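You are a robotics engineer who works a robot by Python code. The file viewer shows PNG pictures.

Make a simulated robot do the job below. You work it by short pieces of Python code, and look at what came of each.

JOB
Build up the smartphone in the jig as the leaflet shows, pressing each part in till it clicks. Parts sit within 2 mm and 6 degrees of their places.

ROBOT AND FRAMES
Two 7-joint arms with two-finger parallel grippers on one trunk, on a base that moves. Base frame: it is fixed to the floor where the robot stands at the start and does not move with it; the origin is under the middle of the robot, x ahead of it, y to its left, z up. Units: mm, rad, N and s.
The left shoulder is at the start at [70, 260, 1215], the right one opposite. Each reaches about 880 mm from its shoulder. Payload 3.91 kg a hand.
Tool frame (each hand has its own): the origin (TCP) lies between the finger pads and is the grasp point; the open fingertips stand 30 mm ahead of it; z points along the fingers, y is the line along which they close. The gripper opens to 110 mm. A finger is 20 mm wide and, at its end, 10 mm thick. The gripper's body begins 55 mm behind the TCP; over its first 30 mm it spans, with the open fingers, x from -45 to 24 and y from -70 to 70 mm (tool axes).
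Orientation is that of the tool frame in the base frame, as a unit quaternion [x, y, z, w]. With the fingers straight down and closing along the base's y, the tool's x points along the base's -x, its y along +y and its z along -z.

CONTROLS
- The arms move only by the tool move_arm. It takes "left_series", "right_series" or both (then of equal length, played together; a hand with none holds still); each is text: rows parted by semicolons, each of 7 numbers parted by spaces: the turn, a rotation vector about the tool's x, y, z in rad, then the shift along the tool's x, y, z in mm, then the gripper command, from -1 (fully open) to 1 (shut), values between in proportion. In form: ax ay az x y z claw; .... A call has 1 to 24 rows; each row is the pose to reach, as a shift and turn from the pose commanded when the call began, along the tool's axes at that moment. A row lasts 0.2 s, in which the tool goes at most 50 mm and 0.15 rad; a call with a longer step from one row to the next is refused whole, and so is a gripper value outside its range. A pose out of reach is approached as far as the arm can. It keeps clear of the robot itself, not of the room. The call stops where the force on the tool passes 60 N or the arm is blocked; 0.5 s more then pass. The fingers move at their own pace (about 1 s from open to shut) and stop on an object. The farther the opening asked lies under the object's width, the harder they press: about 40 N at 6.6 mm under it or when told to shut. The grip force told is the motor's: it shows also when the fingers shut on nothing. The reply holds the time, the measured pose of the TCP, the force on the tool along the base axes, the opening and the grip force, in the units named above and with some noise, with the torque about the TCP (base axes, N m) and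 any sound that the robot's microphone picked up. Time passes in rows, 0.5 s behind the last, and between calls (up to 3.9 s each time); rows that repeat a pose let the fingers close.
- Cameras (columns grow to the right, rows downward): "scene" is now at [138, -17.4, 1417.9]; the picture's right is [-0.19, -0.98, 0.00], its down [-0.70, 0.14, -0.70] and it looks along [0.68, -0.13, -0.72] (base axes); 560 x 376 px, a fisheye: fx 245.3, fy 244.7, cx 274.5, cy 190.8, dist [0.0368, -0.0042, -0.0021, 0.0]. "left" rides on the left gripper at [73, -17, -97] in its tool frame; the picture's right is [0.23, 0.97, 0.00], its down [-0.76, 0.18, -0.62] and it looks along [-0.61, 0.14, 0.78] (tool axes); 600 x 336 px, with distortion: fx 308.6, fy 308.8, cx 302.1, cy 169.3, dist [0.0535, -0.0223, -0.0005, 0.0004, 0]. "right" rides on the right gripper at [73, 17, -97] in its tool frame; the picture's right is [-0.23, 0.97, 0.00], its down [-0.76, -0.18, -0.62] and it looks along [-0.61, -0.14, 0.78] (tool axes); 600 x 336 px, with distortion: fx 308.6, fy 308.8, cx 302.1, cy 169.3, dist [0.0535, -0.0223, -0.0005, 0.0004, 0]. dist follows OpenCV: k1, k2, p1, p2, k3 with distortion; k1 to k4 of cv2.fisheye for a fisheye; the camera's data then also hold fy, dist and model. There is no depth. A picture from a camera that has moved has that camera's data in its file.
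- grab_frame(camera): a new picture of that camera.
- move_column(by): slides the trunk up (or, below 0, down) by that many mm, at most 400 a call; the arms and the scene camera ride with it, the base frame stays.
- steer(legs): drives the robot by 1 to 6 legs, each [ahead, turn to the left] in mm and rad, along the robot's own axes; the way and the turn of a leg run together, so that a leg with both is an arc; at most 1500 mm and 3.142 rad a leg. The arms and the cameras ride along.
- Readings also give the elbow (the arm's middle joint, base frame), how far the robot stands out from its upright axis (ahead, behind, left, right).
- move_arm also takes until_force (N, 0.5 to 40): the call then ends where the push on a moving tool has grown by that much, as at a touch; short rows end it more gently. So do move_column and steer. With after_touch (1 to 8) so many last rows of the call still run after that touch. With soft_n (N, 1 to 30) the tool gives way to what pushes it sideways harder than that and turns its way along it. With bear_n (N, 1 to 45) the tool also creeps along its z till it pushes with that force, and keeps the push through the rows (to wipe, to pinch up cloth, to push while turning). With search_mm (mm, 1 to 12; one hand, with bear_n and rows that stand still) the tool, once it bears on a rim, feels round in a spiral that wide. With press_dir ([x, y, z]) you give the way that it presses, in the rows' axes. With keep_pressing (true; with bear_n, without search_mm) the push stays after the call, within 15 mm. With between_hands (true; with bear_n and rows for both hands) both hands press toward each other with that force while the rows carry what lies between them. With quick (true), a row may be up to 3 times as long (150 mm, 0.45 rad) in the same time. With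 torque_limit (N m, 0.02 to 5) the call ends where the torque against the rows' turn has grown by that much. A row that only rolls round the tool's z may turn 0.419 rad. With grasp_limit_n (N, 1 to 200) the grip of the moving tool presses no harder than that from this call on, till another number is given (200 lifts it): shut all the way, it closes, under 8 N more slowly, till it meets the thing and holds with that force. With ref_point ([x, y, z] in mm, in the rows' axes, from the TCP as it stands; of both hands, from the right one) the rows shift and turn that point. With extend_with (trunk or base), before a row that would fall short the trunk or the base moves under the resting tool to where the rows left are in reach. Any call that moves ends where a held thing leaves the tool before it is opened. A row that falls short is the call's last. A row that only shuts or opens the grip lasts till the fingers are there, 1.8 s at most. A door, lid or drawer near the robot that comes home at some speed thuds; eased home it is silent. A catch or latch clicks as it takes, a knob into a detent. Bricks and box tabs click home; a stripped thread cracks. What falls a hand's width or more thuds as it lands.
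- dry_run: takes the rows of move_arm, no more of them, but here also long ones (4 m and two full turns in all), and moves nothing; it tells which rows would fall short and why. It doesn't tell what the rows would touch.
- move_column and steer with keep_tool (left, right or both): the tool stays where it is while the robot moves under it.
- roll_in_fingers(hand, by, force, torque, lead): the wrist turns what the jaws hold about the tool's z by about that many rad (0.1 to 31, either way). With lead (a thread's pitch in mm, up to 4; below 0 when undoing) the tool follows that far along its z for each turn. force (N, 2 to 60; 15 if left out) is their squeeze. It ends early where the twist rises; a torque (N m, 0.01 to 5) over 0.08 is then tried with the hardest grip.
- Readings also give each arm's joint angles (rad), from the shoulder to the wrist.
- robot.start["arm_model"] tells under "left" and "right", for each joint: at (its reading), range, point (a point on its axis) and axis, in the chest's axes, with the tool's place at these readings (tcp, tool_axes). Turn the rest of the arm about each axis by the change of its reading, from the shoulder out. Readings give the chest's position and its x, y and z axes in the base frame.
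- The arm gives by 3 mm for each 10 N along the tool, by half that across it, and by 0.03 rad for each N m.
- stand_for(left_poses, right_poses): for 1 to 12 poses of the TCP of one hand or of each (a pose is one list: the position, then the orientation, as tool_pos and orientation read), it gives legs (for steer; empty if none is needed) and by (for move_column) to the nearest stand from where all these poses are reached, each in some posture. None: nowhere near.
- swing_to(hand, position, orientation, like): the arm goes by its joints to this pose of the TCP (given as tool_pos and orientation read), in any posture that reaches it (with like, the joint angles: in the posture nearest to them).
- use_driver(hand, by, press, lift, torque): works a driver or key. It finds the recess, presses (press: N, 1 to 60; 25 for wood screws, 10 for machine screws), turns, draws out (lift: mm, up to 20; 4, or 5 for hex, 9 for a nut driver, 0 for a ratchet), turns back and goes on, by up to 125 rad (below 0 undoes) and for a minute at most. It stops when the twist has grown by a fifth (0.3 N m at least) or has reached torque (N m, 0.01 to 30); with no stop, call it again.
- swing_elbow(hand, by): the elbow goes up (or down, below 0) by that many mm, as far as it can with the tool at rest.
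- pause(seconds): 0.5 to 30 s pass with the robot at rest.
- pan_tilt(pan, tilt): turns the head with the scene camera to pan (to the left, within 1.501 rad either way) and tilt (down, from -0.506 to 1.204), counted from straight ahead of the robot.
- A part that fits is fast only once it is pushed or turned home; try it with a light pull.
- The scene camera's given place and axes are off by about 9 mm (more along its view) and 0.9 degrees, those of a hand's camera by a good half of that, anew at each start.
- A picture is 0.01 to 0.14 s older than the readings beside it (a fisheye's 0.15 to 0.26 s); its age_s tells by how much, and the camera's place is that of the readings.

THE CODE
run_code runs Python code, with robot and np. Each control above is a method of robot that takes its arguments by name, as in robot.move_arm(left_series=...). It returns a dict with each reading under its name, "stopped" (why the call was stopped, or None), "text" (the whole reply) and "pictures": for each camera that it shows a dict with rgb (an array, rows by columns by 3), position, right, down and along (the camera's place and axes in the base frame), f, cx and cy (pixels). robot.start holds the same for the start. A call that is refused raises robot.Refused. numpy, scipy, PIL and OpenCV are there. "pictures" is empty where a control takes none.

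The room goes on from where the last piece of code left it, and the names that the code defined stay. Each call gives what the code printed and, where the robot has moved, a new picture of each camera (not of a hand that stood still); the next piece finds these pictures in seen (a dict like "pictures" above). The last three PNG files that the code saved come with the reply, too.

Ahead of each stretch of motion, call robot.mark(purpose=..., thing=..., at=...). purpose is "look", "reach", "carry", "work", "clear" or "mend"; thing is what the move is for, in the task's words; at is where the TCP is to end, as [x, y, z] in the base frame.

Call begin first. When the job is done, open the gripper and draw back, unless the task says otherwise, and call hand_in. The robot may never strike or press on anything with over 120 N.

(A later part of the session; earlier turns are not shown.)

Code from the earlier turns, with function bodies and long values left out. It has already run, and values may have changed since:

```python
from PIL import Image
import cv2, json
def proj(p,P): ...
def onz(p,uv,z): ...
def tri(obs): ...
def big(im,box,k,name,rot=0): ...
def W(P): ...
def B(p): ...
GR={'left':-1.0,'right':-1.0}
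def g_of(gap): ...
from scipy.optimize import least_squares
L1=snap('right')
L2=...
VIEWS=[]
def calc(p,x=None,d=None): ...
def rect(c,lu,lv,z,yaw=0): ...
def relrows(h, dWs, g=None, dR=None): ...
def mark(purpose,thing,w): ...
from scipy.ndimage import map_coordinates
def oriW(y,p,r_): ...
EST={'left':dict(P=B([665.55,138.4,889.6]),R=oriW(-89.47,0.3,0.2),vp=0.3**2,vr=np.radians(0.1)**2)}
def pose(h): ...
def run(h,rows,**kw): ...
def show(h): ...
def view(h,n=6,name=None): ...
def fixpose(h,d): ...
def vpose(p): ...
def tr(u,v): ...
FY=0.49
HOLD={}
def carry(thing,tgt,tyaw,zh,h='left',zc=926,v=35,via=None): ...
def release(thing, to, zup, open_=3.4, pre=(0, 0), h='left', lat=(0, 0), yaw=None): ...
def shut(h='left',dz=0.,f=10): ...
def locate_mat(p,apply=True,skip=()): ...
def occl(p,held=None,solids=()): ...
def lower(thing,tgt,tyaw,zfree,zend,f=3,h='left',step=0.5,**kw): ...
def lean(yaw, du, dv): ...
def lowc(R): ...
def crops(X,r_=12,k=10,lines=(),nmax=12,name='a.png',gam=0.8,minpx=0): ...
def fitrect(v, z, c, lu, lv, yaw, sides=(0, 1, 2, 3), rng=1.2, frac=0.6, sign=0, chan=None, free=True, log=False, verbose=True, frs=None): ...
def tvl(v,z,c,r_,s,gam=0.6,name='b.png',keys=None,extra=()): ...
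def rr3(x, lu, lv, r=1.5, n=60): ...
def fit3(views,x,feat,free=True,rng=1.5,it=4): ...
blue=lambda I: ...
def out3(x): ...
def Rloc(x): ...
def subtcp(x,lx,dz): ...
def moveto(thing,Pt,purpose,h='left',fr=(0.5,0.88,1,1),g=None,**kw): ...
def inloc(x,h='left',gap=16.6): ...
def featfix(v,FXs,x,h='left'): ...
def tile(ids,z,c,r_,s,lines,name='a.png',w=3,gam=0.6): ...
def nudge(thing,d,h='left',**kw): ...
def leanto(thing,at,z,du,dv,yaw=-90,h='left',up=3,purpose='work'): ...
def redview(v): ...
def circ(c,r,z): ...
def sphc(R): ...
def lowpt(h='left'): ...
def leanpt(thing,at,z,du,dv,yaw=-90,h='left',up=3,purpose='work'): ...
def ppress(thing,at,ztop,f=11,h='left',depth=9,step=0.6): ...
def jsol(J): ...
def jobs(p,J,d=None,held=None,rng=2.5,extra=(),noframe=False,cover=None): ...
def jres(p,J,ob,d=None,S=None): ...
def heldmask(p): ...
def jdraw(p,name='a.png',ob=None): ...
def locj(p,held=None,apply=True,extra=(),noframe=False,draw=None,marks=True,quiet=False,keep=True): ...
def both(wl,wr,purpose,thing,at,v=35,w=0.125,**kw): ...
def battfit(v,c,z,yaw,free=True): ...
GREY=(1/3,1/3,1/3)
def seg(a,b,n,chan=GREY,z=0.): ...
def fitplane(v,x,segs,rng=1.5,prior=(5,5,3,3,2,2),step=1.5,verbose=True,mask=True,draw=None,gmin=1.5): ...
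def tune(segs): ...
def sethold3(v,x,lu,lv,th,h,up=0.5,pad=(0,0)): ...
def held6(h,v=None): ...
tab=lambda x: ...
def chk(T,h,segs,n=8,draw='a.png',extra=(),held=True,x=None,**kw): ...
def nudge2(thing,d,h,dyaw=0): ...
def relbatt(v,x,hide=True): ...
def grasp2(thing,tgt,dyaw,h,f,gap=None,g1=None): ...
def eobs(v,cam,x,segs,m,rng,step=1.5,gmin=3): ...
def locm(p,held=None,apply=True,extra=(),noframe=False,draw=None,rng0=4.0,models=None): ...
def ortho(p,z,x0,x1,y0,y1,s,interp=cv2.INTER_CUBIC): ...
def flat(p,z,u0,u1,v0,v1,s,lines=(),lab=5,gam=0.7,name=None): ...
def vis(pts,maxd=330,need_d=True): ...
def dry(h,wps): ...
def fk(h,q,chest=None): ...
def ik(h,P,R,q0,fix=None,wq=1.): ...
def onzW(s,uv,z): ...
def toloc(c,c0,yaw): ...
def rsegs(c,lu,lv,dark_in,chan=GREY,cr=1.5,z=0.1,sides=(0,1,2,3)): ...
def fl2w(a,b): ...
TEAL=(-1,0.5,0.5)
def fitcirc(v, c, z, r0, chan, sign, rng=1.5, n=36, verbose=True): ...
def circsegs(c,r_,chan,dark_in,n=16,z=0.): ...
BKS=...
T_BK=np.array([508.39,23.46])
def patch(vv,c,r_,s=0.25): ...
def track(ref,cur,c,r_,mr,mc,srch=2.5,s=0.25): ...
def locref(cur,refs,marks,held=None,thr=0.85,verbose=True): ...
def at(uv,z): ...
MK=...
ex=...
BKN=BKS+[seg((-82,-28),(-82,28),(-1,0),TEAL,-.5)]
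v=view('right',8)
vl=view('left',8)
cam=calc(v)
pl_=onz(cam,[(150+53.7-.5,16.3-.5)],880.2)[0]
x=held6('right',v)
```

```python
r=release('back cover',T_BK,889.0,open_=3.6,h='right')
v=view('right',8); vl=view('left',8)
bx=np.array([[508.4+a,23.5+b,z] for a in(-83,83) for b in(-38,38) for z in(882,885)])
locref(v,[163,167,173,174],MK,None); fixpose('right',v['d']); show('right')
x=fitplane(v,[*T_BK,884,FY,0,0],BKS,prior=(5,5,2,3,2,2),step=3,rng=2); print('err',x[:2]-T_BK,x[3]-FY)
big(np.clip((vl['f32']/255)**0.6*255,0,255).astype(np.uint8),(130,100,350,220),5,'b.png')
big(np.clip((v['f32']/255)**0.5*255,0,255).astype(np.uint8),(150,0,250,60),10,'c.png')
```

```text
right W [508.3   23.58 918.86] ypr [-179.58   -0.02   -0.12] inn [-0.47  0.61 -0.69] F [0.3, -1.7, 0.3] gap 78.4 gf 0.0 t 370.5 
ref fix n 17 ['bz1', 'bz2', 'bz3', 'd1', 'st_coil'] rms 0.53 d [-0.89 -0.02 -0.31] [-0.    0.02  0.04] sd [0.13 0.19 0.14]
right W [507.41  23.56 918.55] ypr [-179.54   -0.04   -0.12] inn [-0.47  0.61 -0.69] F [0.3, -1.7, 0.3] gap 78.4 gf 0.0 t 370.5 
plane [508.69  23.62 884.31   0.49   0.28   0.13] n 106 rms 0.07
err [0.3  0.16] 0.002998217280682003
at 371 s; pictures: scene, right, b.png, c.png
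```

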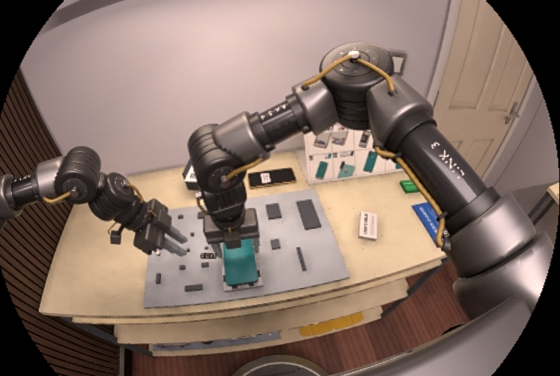

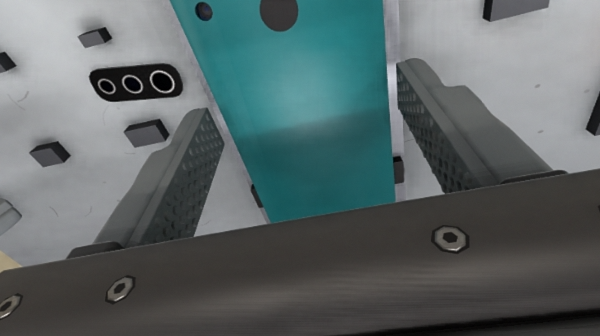

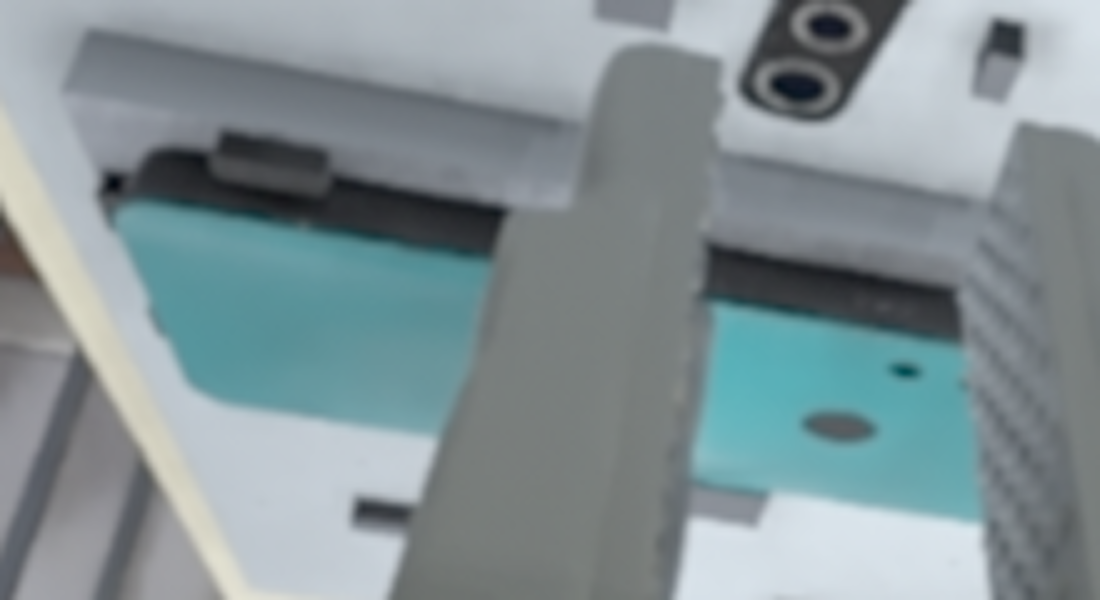

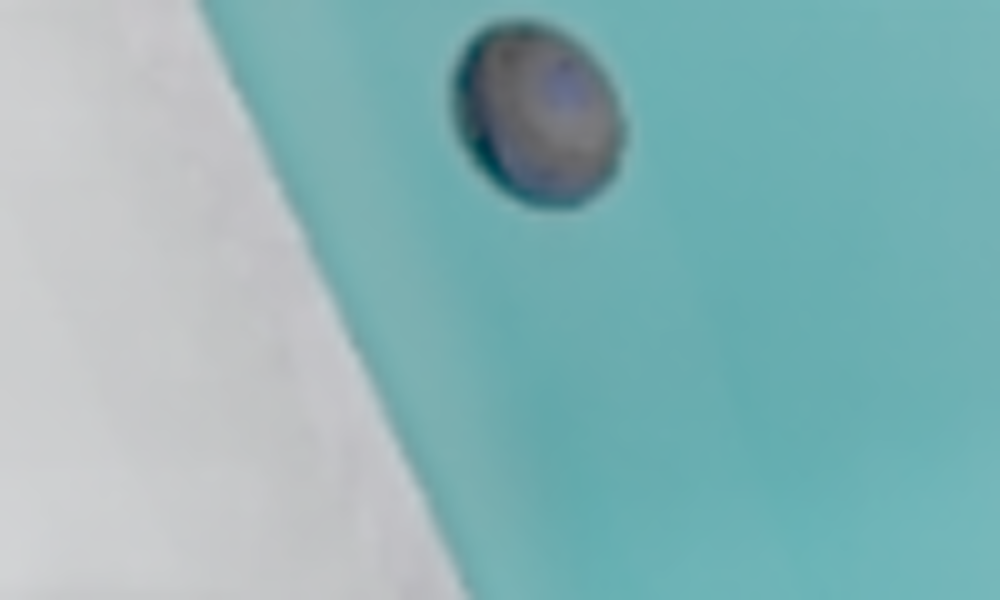

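```python
def press2(thing,at,ztop,f,h,depth=10,step=0.7,gl=20):
    P,R=pose(h); p=W(P); d=np.array(at[:2])-p[:2]; z0=p[2]-30; k=[];gs=[]
    if GR[h]<0.999: k+=[[*d,0],[*d,0]]; gs+=[(GR[h]+1)/2,1]
    n=max(1,int(np.ceil((z0-ztop-1.8)/4.5))); zs=list(np.linspace(z0,ztop+1.8,n+1)[1:])+list(np.arange(ztop+1.8-step,ztop-depth,-step))
    k+=[[*d,z-z0] for z in zs]; k=k[:24]; gs+=[1]*(len(k)-len(gs))
    mark('work',thing,[*at[:2],ztop+30]); r=run(h,relrows(h,k,g=gs),until_force=f,grasp_limit_n=gl)
    EST[h]['R']=R; EST[h]['vp']=max(EST[h]['vp'],.5**2); show(h); print('heard',r.get('heard')); return r
vl0=vl
r=press2('back cover',(508.4,23.5),884.3,24,'right',depth=12)
v=view('right',8); vl=view('left',8)
locref(v,[163,167,173,174],MK,None); fixpose('right',v['d']); show('right')
x=fitplane(v,[*T_BK,883.3,FY,0,0],BKS,prior=(5,5,2,3,2,2),step=3,rng=2); print('err',x[:2]-T_BK,x[3]-FY)
g6=lambda q:np.clip((q['f32']/255)**0.6*255,0,255).astype(np.uint8)
big(np.vstack([g6(vl0)[110:220,130:350],g6(vl)[110:220,130:350]]),(0,0,220,220),5,'b.png')
```

```text
!! big innovation [ 0.82 -0.64 10.32]
>> heard: snap
right W [509.13  22.92 912.09] ypr [-179.54   -0.04   -0.12] inn [ 0.82 -0.64 10.32] F [-0.5, -2.0, 23.3] gap 0.2 gf 20.3 t 377.9 
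heard snap
ref fix n 29 ['bz1', 'bz2', 'bz3', 'd1', 'd2', 'd3', 'st_bz', 'st_coil', 'st_coil2'] rms 0.64 d [-0.47  0.52  0.03] [-0.02  0.03  0.26] sd [0.11 0.19 0.12]
right W [508.66  23.44 912.12] ypr [-179.29   -0.06   -0.11] inn [ 0.82 -0.64 10.32] F [-0.5, -2.0, 23.3] gap 0.2 gf 20.3 t 377.9 
plane [508.88  23.5  882.8    0.51   0.44   0.21] n 94 rms 0.05
err [0.49 0.04] 0.022020091510968953
at 378 s; pictures: scene, right, b.png
```

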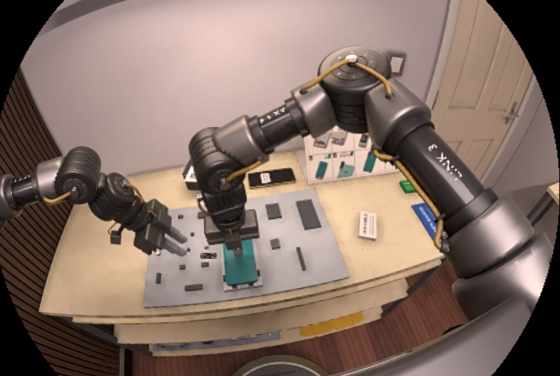

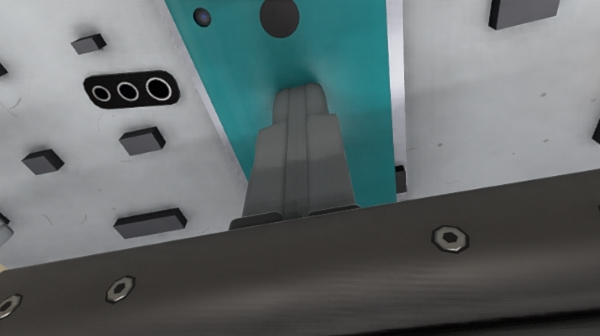

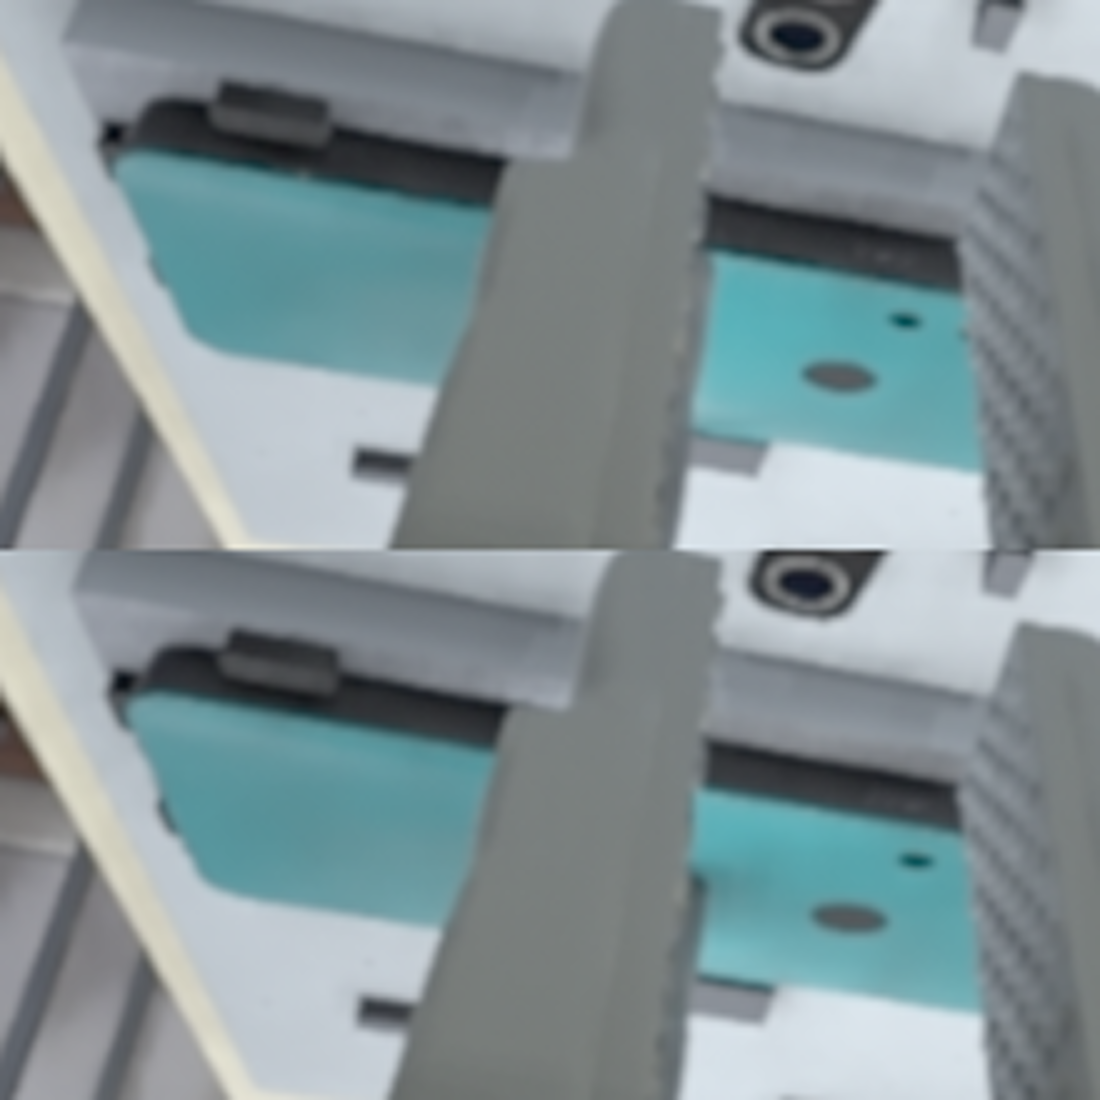

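```python
XBK=x.copy(); vr_bk=v
EST['right']['P']=B([508.4,23.5,902.7]); EST['right']['vp']=1.0
wr=[(B([508.4,23.5,915]),None,None),(B([508.4,23.5,926]),None,None),(B([505,5,942]),None,None),(B([470,-230,1010]),oriW(180.5,0,0),-1.0)]
wl=[(B([545,238,925]),oriW(-89.5,0,0),g_of(26)),(B([547,247,907]),None,None)]
r=both(wl,wr,'reach','fingerprint sensor',B([547,247,907]),grasp_limit_n=8)
v=view('left',8,'fp1'); locate_mat(v); show('left')
Image.fromarray(v['rgb']).resize((1200,672),Image.BICUBIC).save('a.png')
flat(v,867.5,532,562,230,264,25,name='b.png');
```

```text
left W [547.2  246.9  906.47] ypr [-89.51   0.11  -0.01] inn [ 0.3  -0.15 -0.79] F [0.0, -0.4, -0.6] gap 25.8 gf 0.1 t 380.4 
right W [ 469.1  -229.52 1010.09] ypr [-179.61    0.      0.1 ] inn [-1.1   0.59  0.1 ] F [-0.5, -0.6, 1.1] gap 109.9 gf 0.0 t 380.4 
heard None
mat fix: dust 10 marks 0 rms 0.18 d [-0.17 -0.27  0.08] [ 0.07 -0.01  0.18] sd [0.14 0.11 0.11]
left W [547.03 246.63 906.55] ypr [-89.33   0.18   0.  ] inn [ 0.3  -0.15 -0.79] F [0.0, -0.4, -0.6] gap 25.8 gf 0.1 t 380.4
at 380 s; pictures: scene, right, left, a.png, b.png
```

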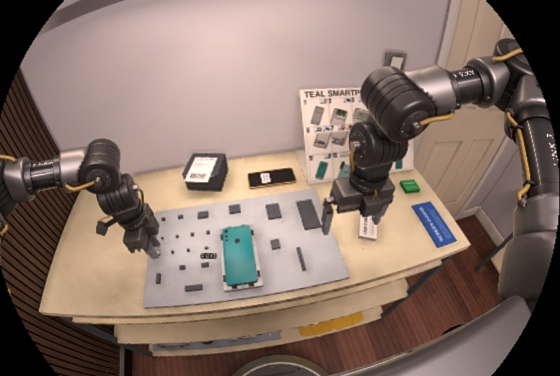

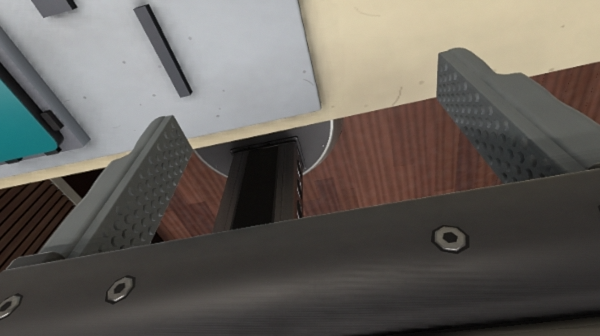

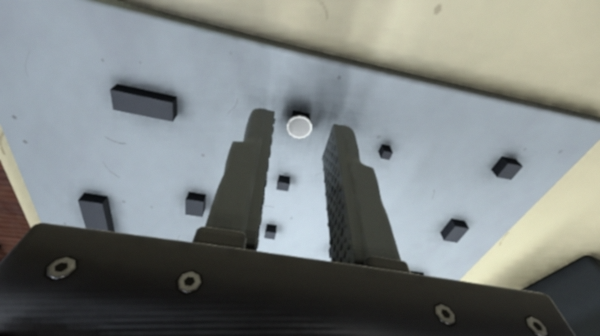

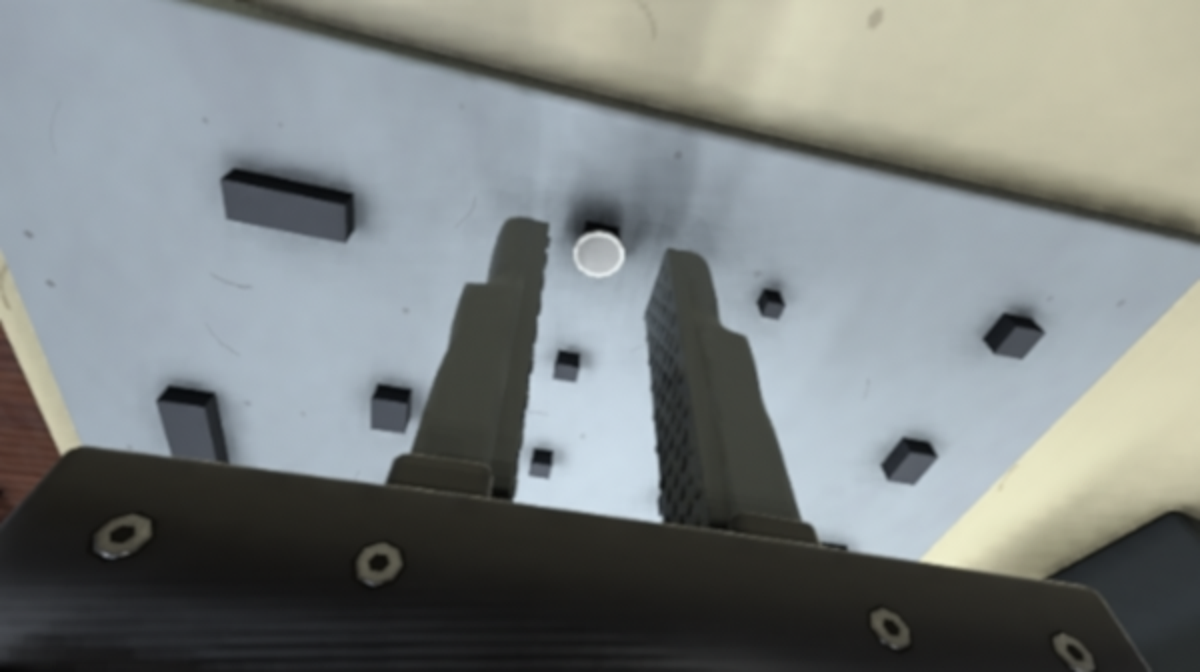

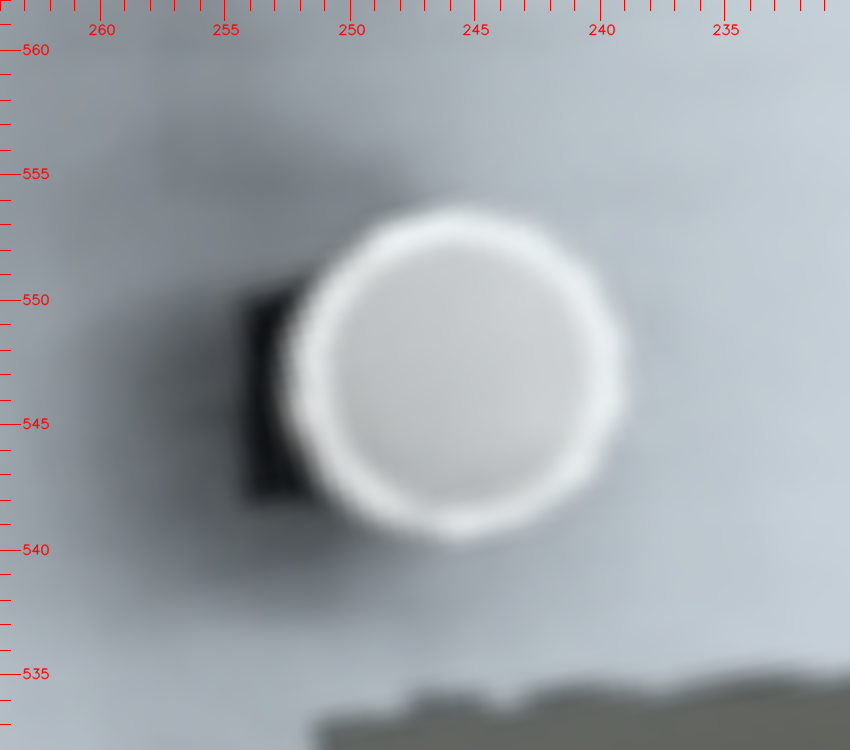

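```python
vfp=v; ob=[]
for i,q in enumerate(VIEWS):
    if q['hand']!='left' or q.get('d') is None: continue
    c=calc(q); uv=proj(c,[[547,246,868]])[0]
    if not(12<uv[0]<588 and 12<uv[1]<324) or (np.array([547,246,868])-c['position'])@c['along']<0 or np.linalg.norm(c['position']-[547,246,868])>230: continue
    if occl(q)[int(uv[1]),int(uv[0])]: continue
    try: s=fitcirc(q,(547.05,246),868,5.3,GREY,1,rng=1.3,verbose=False)
    except Exception as e: continue
    print(i,c['position'].round(0),s); ob.append((c,proj(c,[[s[0],s[1],868]])[0]))
print(tri(ob))
big(L1['rgb'],(150,165,450,250),4,'a.png'); big(L2['rgb'],(0,165,420,265),3,'b.png')
print(fl2w(36.25,0), Rloc(XBK)@[36.31,0,0]+XBK[:3])
```

```text
code255:16: RuntimeWarning: invalid value encountered in scalar divide
  w=np.clip(g-.6*g[j],0,None)*(abs(os_-os_[j])<.7); Q.append(x[:2]+e*(x[2]+(w*os_).sum()/w.sum()))
76 [ 582.  321. 1003.] [546.9  245.99   4.91]
213 [ 529.  324. 1003.] [546.9  245.92   5.07]
(array([546.9 , 245.97, 868.04]), [array([-0. ,  0.1]), array([ 0. , -0.1])])
[544.64  23.77] [545.18  23.82 882.53]
at 380 s; pictures: a.png, b.png
```

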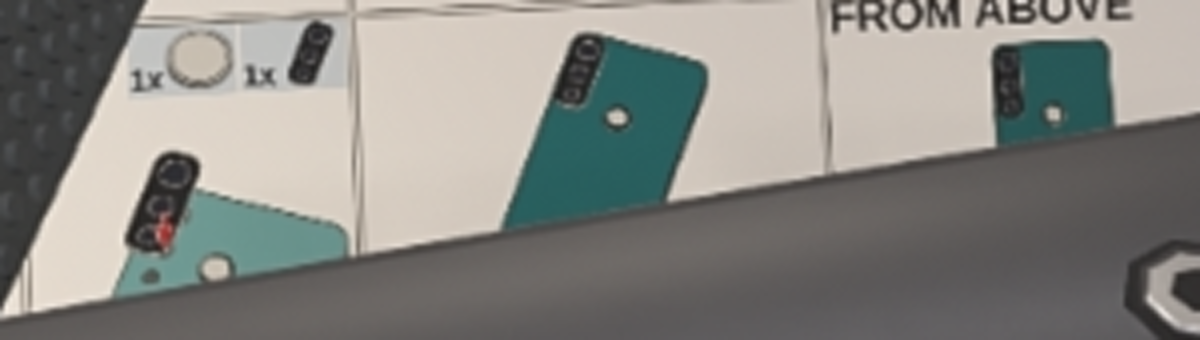

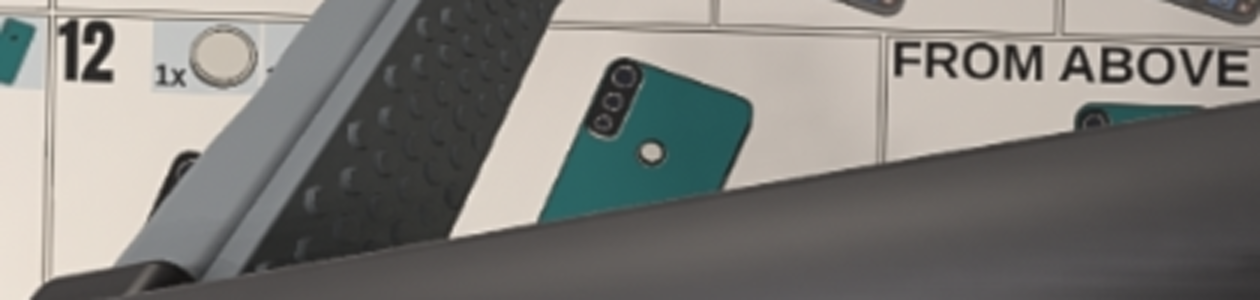

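```python
cfp=np.array([546.9,245.97,868.0])
r=moveto('fingerprint sensor',B([546.9,245.97,896.2]),'reach','left',g=g_of(20))
v=view('left',8,'fp2'); locate_mat(v); show('left')
s=fitcirc(v,cfp,868,5.05,GREY,1,rng=1.0); P=W(pose('left')[0]); rel=np.r_[s[:2]-P[:2],868-P[2]+30]; print('rel',rel)
if rel[2]>1.1 and abs(rel[0])<1.5 and abs(rel[1])<2.5:
    r=shut('left',0.,7)
    v=view('left',8,'fp3'); locate_mat(v); show('left')
    s=fitcirc(v,cfp,868,5.05,GREY,1,rng=1.0)
    big(g6(v),(240,90,360,180),8,'a.png'); flat(v,868,532,562,230,264,25,name='b.png')
```

```text
left W [547.04 246.13 896.28] ypr [-89.36   0.19  -0.02] inn [0.69 0.8  0.39] F [-0.1, 0.2, -0.2] gap 20.7 gf 0.0 t 381.4 
mat fix: dust 7 marks 0 rms 0.16 d [-0.19  0.04  0.64] [ 0.04 -0.03 -0.01] sd [0.14 0.11 0.12]
left W [546.85 246.17 896.92] ypr [-89.36   0.22   0.01] inn [0.69 0.8  0.39] F [-0.1, 0.2, -0.2] gap 20.7 gf 0.0 t 381.4 
circle [546.89 245.85   5.1 ] n 36 rms 0.05
rel [ 0.04 -0.32  1.08]
at 381 s; pictures: scene, left
```

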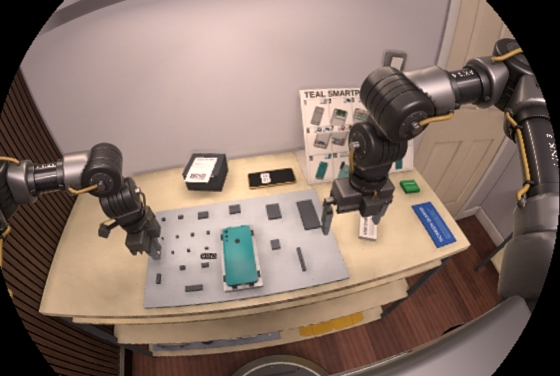

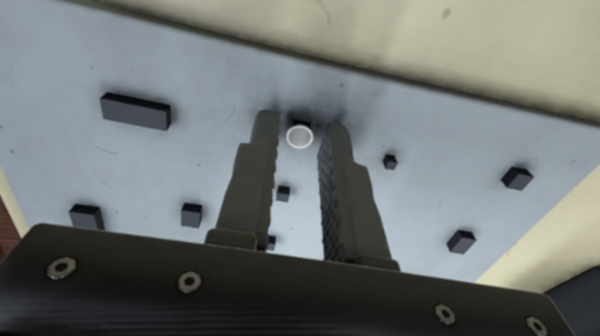

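```python
r=shut('left',-0.7,7)
v=view('left',8,'fp3'); locate_mat(v); show('left')
s=fitcirc(v,cfp,868,5.05,GREY,1,rng=1.0)
big(g6(v),(240,90,360,180),8,'a.png'); flat(v,868,532,562,230,264,25,name='b.png');
```

```text
left W [547.03 246.29 896.01] ypr [-89.39   0.22  -0.02] inn [ 1.07  0.73 -1.25] F [0.5, -0.7, 0.4] gap 12.0 gf 5.7 t 382.4 
mat fix: dust 8 marks 0 rms 0.13 d [ 0.48  0.13 -0.42] [0.02 0.02 0.04] sd [0.13 0.09 0.11]
left W [547.5  246.42 895.58] ypr [-89.36   0.23  -0.04] inn [ 1.07  0.73 -1.25] F [0.5, -0.7, 0.4] gap 12.0 gf 5.7 t 382.4 
Traceback (most recent call last):
  File "code266", line 3, in <module>
    s=fitcirc(v,cfp,868,5.05,GREY,1,rng=1.0)
  File "code255", line 17, in fitcirc
    Q=np.array(Q); s=least_squares(lambda y:np.r_[(np.linalg.norm(Q-y[:2],axis=1)-y[2])/.1,(y[2]-r0)/(0.3 if len(Q)>n*.6 else .01)],x,loss='soft_l1'); x=s.x; rng=max(.8,rng*.7)
                     ~~~~~~~~~~~~~^^^^^^^^^^^^^^^^^^^^^^^^^^^^^^^^^^^^^^^^^^^^^^^^^^^^^^^^^^^^^^^^^^^^^^^^^^^^^^^^^^^^^^^^^^^^^^^^^^^^^^^^^^^^^^^^^^^
ValueError: Residuals are not finite in the initial point.
at 382 s; pictures: scene, left
```

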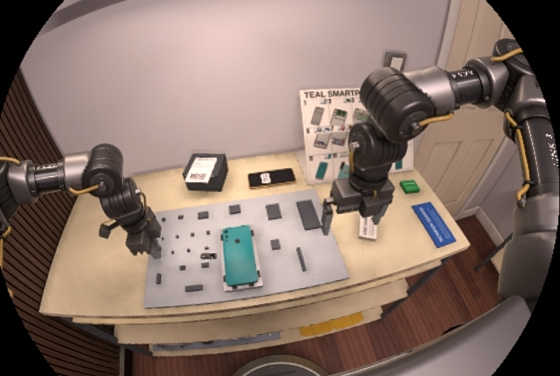

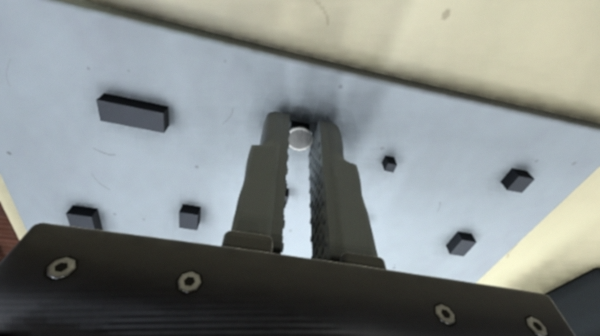

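```python
big(g6(v),(260,105,340,165),12,'a.png'); flat(v,868,532,562,230,264,25,name='b.png');
vfp2=VIEWS[-2]; flat(vfp2,868,532,562,230,264,25,name='c.png');
```

```text
at 382 s; pictures: a.png, b.png, c.png
```

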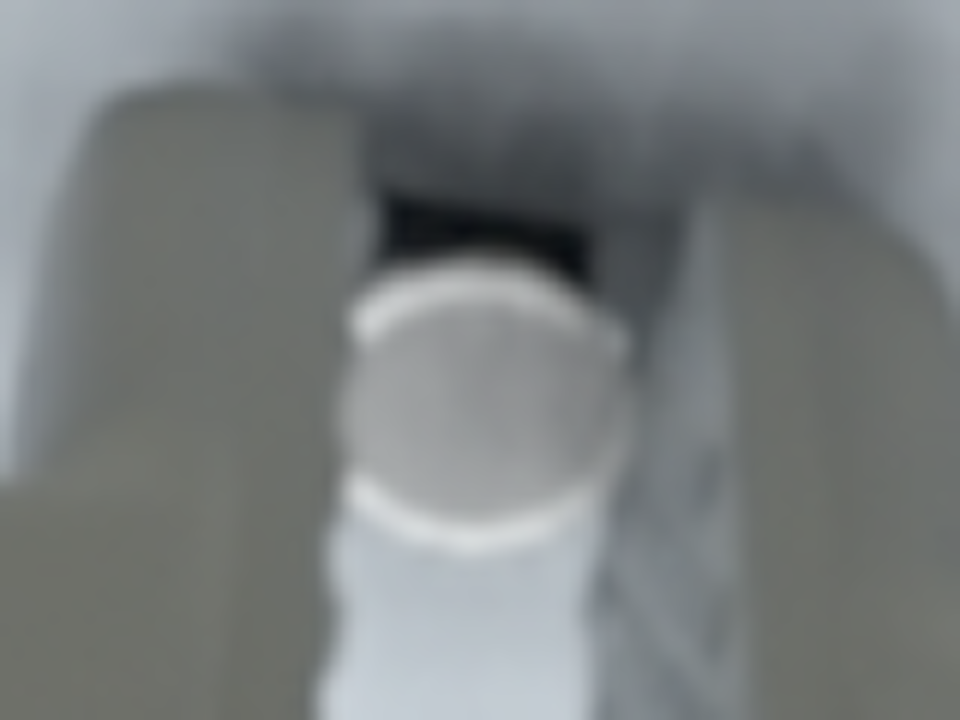

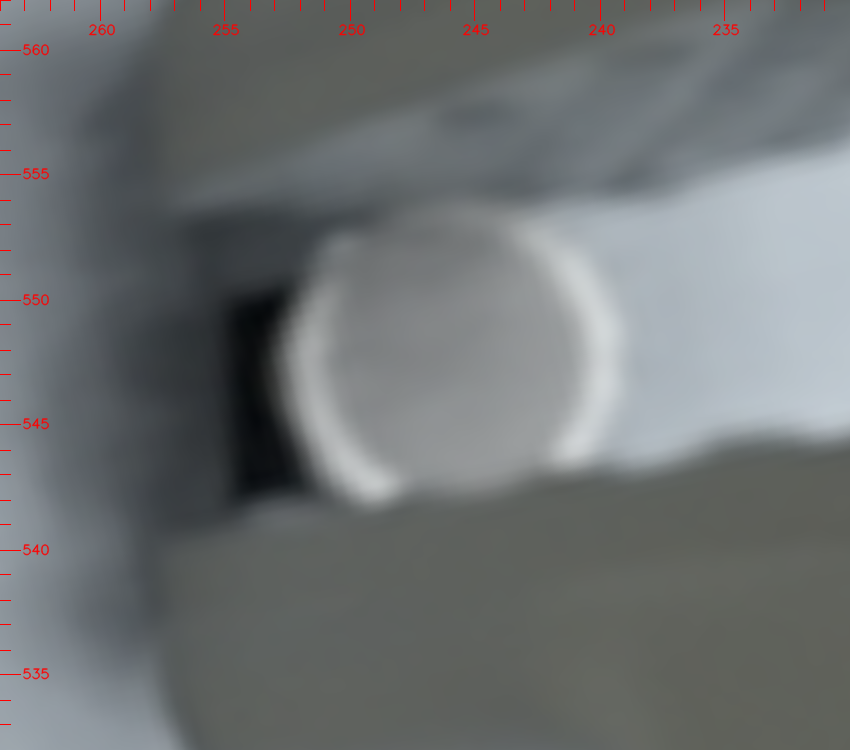

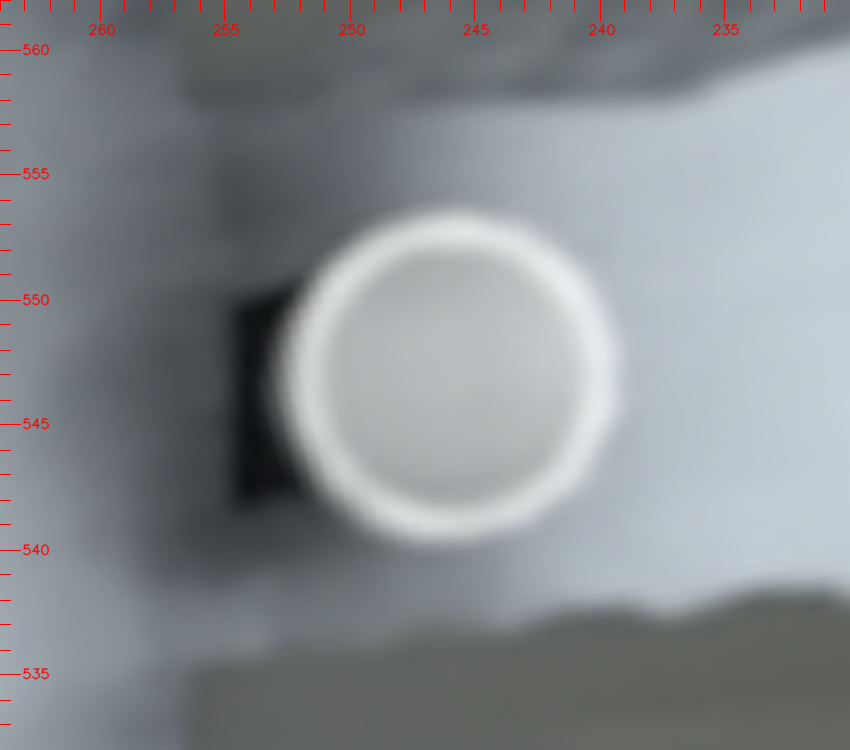

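```python
sethold3(v,np.array([547.5,245.85,868.0,0.5,0,0]),13,13,1.0,'left')
T_FP=fl2w(36.35,0)
r=carry('fingerprint sensor',T_FP,FY,919,'left',zc=928)
v=view('left',8,'fp4'); locj(v,HOLD['left']['box'],draw='a.png',marks=False,apply=False); show('left'); print(held6('left',v))
flat(v,882.9,520,600,-22,70,12,lines=[rect([508.39,23.46],164.08,74.64,881.5,FY)],name='b.png');
```

```text
in hand [-0.68  0.01 27.58] rel yaw 89.86
left W [544.27  24.39 919.6 ] ypr [-89.35  -0.13   0.11] inn [-0.69 -0.09  0.92] F [-0.9, 0.3, -0.1] gap 12.0 gf 6.3 t 384.7 
jig fix n 74 marks 0 rms 0.33 d [-0.66 -1.07  0.27] [0.16 0.01 0.03] sd [0.14 0.1  0.13]
left W [544.27  24.39 919.6 ] ypr [-89.35  -0.13   0.11] inn [-0.69 -0.09  0.92] F [-0.9, 0.3, -0.1] gap 12.0 gf 6.3 t 384.7 
[543.67  22.65 892.3    0.54  -0.14  -0.2 ]
at 385 s; pictures: scene, left, a.png, b.png
```

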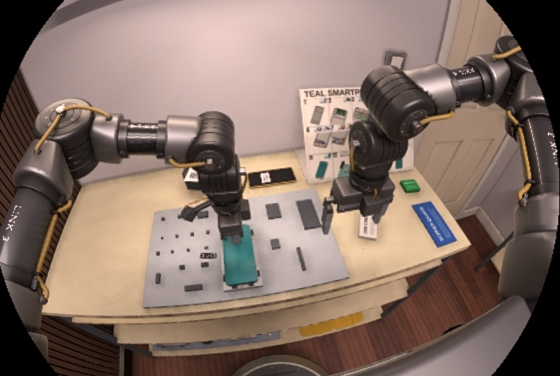

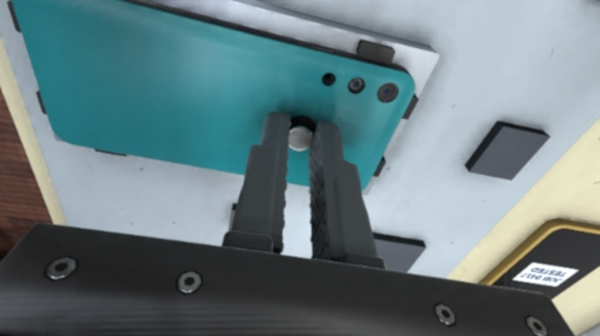

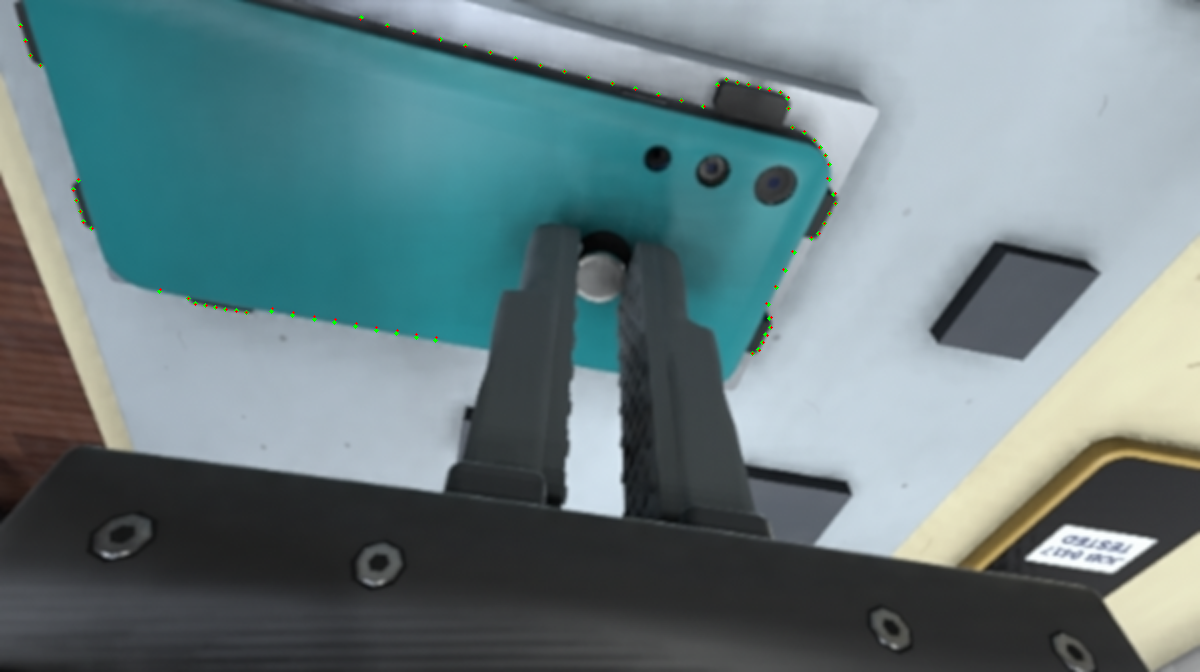

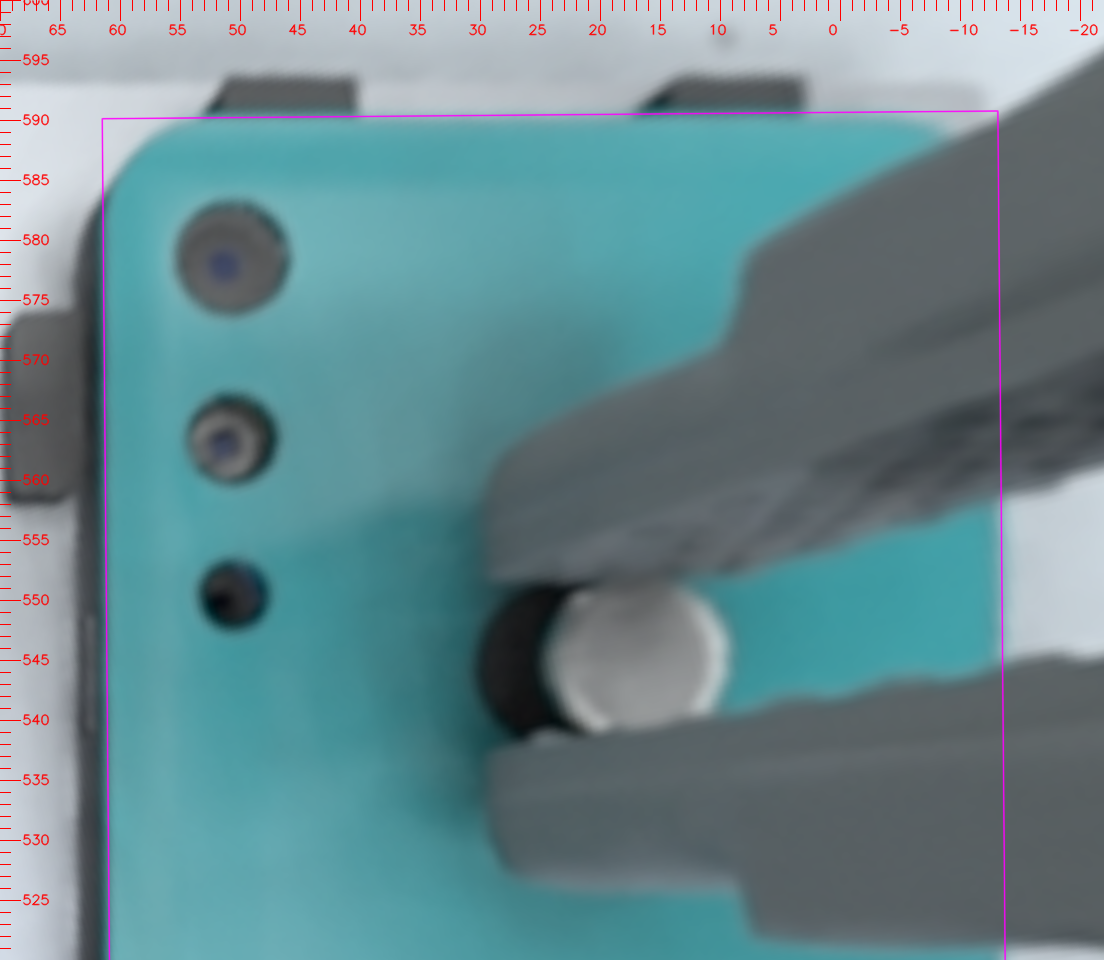

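```python
def fitcirc(v,c,z,r0,chan,sign,rng=1.5,n=36,verbose=True,arc=(0,360),fixr=False):
    cam=calc(v); I=cv2.GaussianBlur((v['f32']@np.array(chan,np.float32)).astype(np.float32),(0,0),0.5); x=np.array([c[0],c[1],r0],float)
    arcs=[arc] if np.ndim(arc)==1 else arc
    for it in range(3):
        Q=[]
        for t in np.concatenate([np.radians(np.linspace(*a,n,endpoint=False)) for a in arcs]):
            e=np.array([np.cos(t),np.sin(t)]); os_=np.arange(-rng,rng+.01,.05); P=np.c_[x[:2]+(x[2]+os_)[:,None]*e,np.full(len(os_),z)]; uv=proj(cam,P)
            if uv.min()<1 or uv[:,0].max()>598 or uv[:,1].max()>334: continue
            g=sign*np.gradient(map_coordinates(I,[uv[:,1],uv[:,0]],order=3,prefilter=False)); j=g.argmax()
            if j<2 or j>len(g)-3 or g[j]<=0: continue
            w=np.clip(g-.6*g[j],0,None)*(abs(os_-os_[j])<.7); Q.append(x[:2]+e*(x[2]+(w*os_).sum()/w.sum()))
        Q=np.array(Q); s=least_squares(lambda y:np.r_[(np.linalg.norm(Q-y[:2],axis=1)-y[2])/.1,(y[2]-r0)/(0.3 if not fixr else .01)],x,loss='soft_l1'); x=s.x; rng=max(.8,rng*.7)
    if verbose: print('circle',x,'n',len(Q),'rms %.2f'%(s.fun[:-1].std()*.1))
    return x
BKE=[seg((-73,37.5),(73,37.5),(0,1),TEAL,-.9),seg((-73,-37.5),(73,-37.5),(0,-1),TEAL,-.5),seg((-82,-28),(-82,28),(-1,0),TEAL,-.6),seg((82,-28),(82,28),(1,0),TEAL,-.6)]
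xc=fitplane(v,[*T_BK,882.9,FY,0,0],BKE,prior=(5,5,3,3,.15,.15),step=3,draw='a.png'); print(fitplane.res)
zc_=xc[2]
H=[fitcirc(v,c,zc_,r_,TEAL,1) for c,r_ in(((578.4,50.7),4.9),((563.4,50.6),3.9),((550.4,50.5),3.05))]
sp=fitcirc(v,(544.7,23.4),zc_,7.13,TEAL,1,arc=(35,150),fixr=True)
for q in H+[sp]: print(toloc(q,xc,xc[3]))
hd=held6('left',v)
ds=fitcirc(v,hd[:2],hd[2],5.1,GREY,1,rng=0.9,n=14,arc=[(60,140),(215,310)]); print('disc',ds,hd)
```

```text
plane [508.38  23.67 883.54   0.18   0.16   0.52] n 97 rms 0.12
{np.int64(0): (np.float64(-0.0), 36), np.int64(1): (np.float64(0.03), 27), np.int64(2): (np.float64(0.02), 18), np.int64(3): (np.float64(0.03), 16)}
circle [578.18  50.98   4.73] n 36 rms 0.03
circle [563.17  50.95   3.68] n 36 rms 0.02
circle [550.23  50.8    2.8 ] n 36 rms 0.05
circle [544.41  23.66   7.13] n 36 rms 0.09
[69.88 27.09]
[54.88 27.11]
[41.93 27.  ]
[36.03 -0.12]
circle [543.65  22.54   5.05] n 18 rms 0.11
disc [543.65  22.54   5.05] [543.67  22.65 892.3    0.54  -0.14  -0.2 ]
at 385 s; pictures: a.png
```

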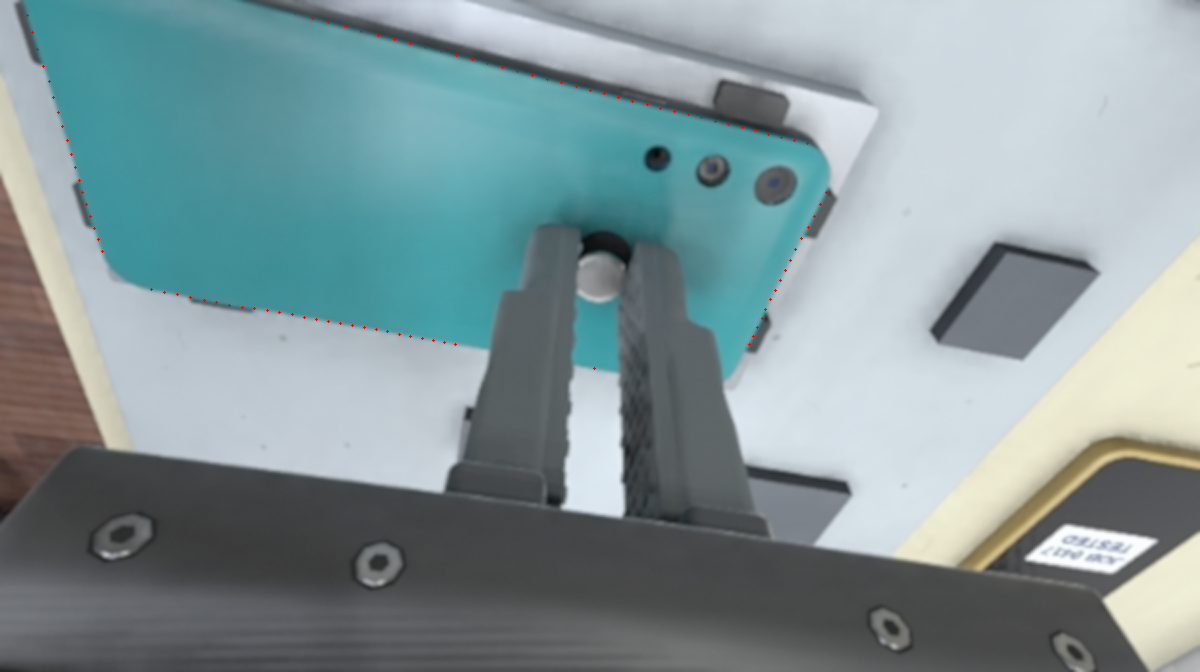

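```python
BKM=BKE+circsegs((70,27),4.73,TEAL,True,n=12)+circsegs((55,27),3.68,TEAL,True,n=10)+circsegs((42,27),2.8,TEAL,True,n=8)
XC=fitplane(v,xc,BKM,prior=(5,5,3,3,.15,.15),step=3)
def incover(v,pt,x0=None,**kw):
    x=fitplane(v,XC if x0 is None else x0,BKM,prior=(5,5,3,3,.15,.15),step=3,rng=2.5,**kw); return (np.array(pt[:3])-x[:3])@Rloc(x),x
print(incover(v,hd)[0])
fixpose('left',v['d']); T_FP=(Rloc(XC)@[36,0,0]+XC[:3])[:2]; print(T_FP)
r=lower('fingerprint sensor',T_FP+[-0.3,0],0.54,885.0,880.5,f=2.5,h='left')
v=view('left',8,'fp5'); locj(v,HOLD['left']['box'],marks=False); show('left'); hd=held6('left',v)
ds=fitcirc(v,hd[:2],hd[2],5.1,GREY,1,rng=0.9,n=14,arc=[(60,140),(215,310)]); print('disc',ds,hd)
print('in cover',incover(v,[*ds[:2],hd[2]])[0])
big(g6(v),(260,105,340,165),12,'a.png')
```

```text
plane [508.31  23.65 883.48   0.25   0.14   0.49] n 157 rms 0.11
plane [508.31  23.65 883.48   0.25   0.13   0.49] n 157 rms 0.11
[35.34 -1.08  8.91]
[544.31  23.81]
left W [543.95  24.51 912.22] ypr [-89.34  -0.02   0.12] inn [ 0.02  0.19 -0.25] F [0.2, -0.3, 0.7] gap 12.0 gf 5.4 t 386.9 STOP stopped in row 9 (left hand): the force on the tool changed 
jig fix n 76 marks 0 rms 0.48 d [ 0.64 -0.51 -0.22] [ 0.06 -0.04  0.17] sd [0.14 0.08 0.14]
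left W [544.59  24.01 912.  ] ypr [-89.16   0.04   0.16] inn [ 0.02  0.19 -0.25] F [0.2, -0.3, 0.7] gap 12.0 gf 5.4 t 386.9 STOP stopped in row 9 (left hand): the force on the tool changed 
circle [544.74  23.25   5.08] n 19 rms 0.13
disc [544.74  23.25   5.08] [544.68  23.34 884.42   0.69  -0.2   -0.2 ]
plane [508.94  23.14 882.27   0.44   0.14   0.47] n 160 rms 0.11
in cover [35.8  -0.14  2.24]
at 387 s; pictures: scene, left, a.png
```

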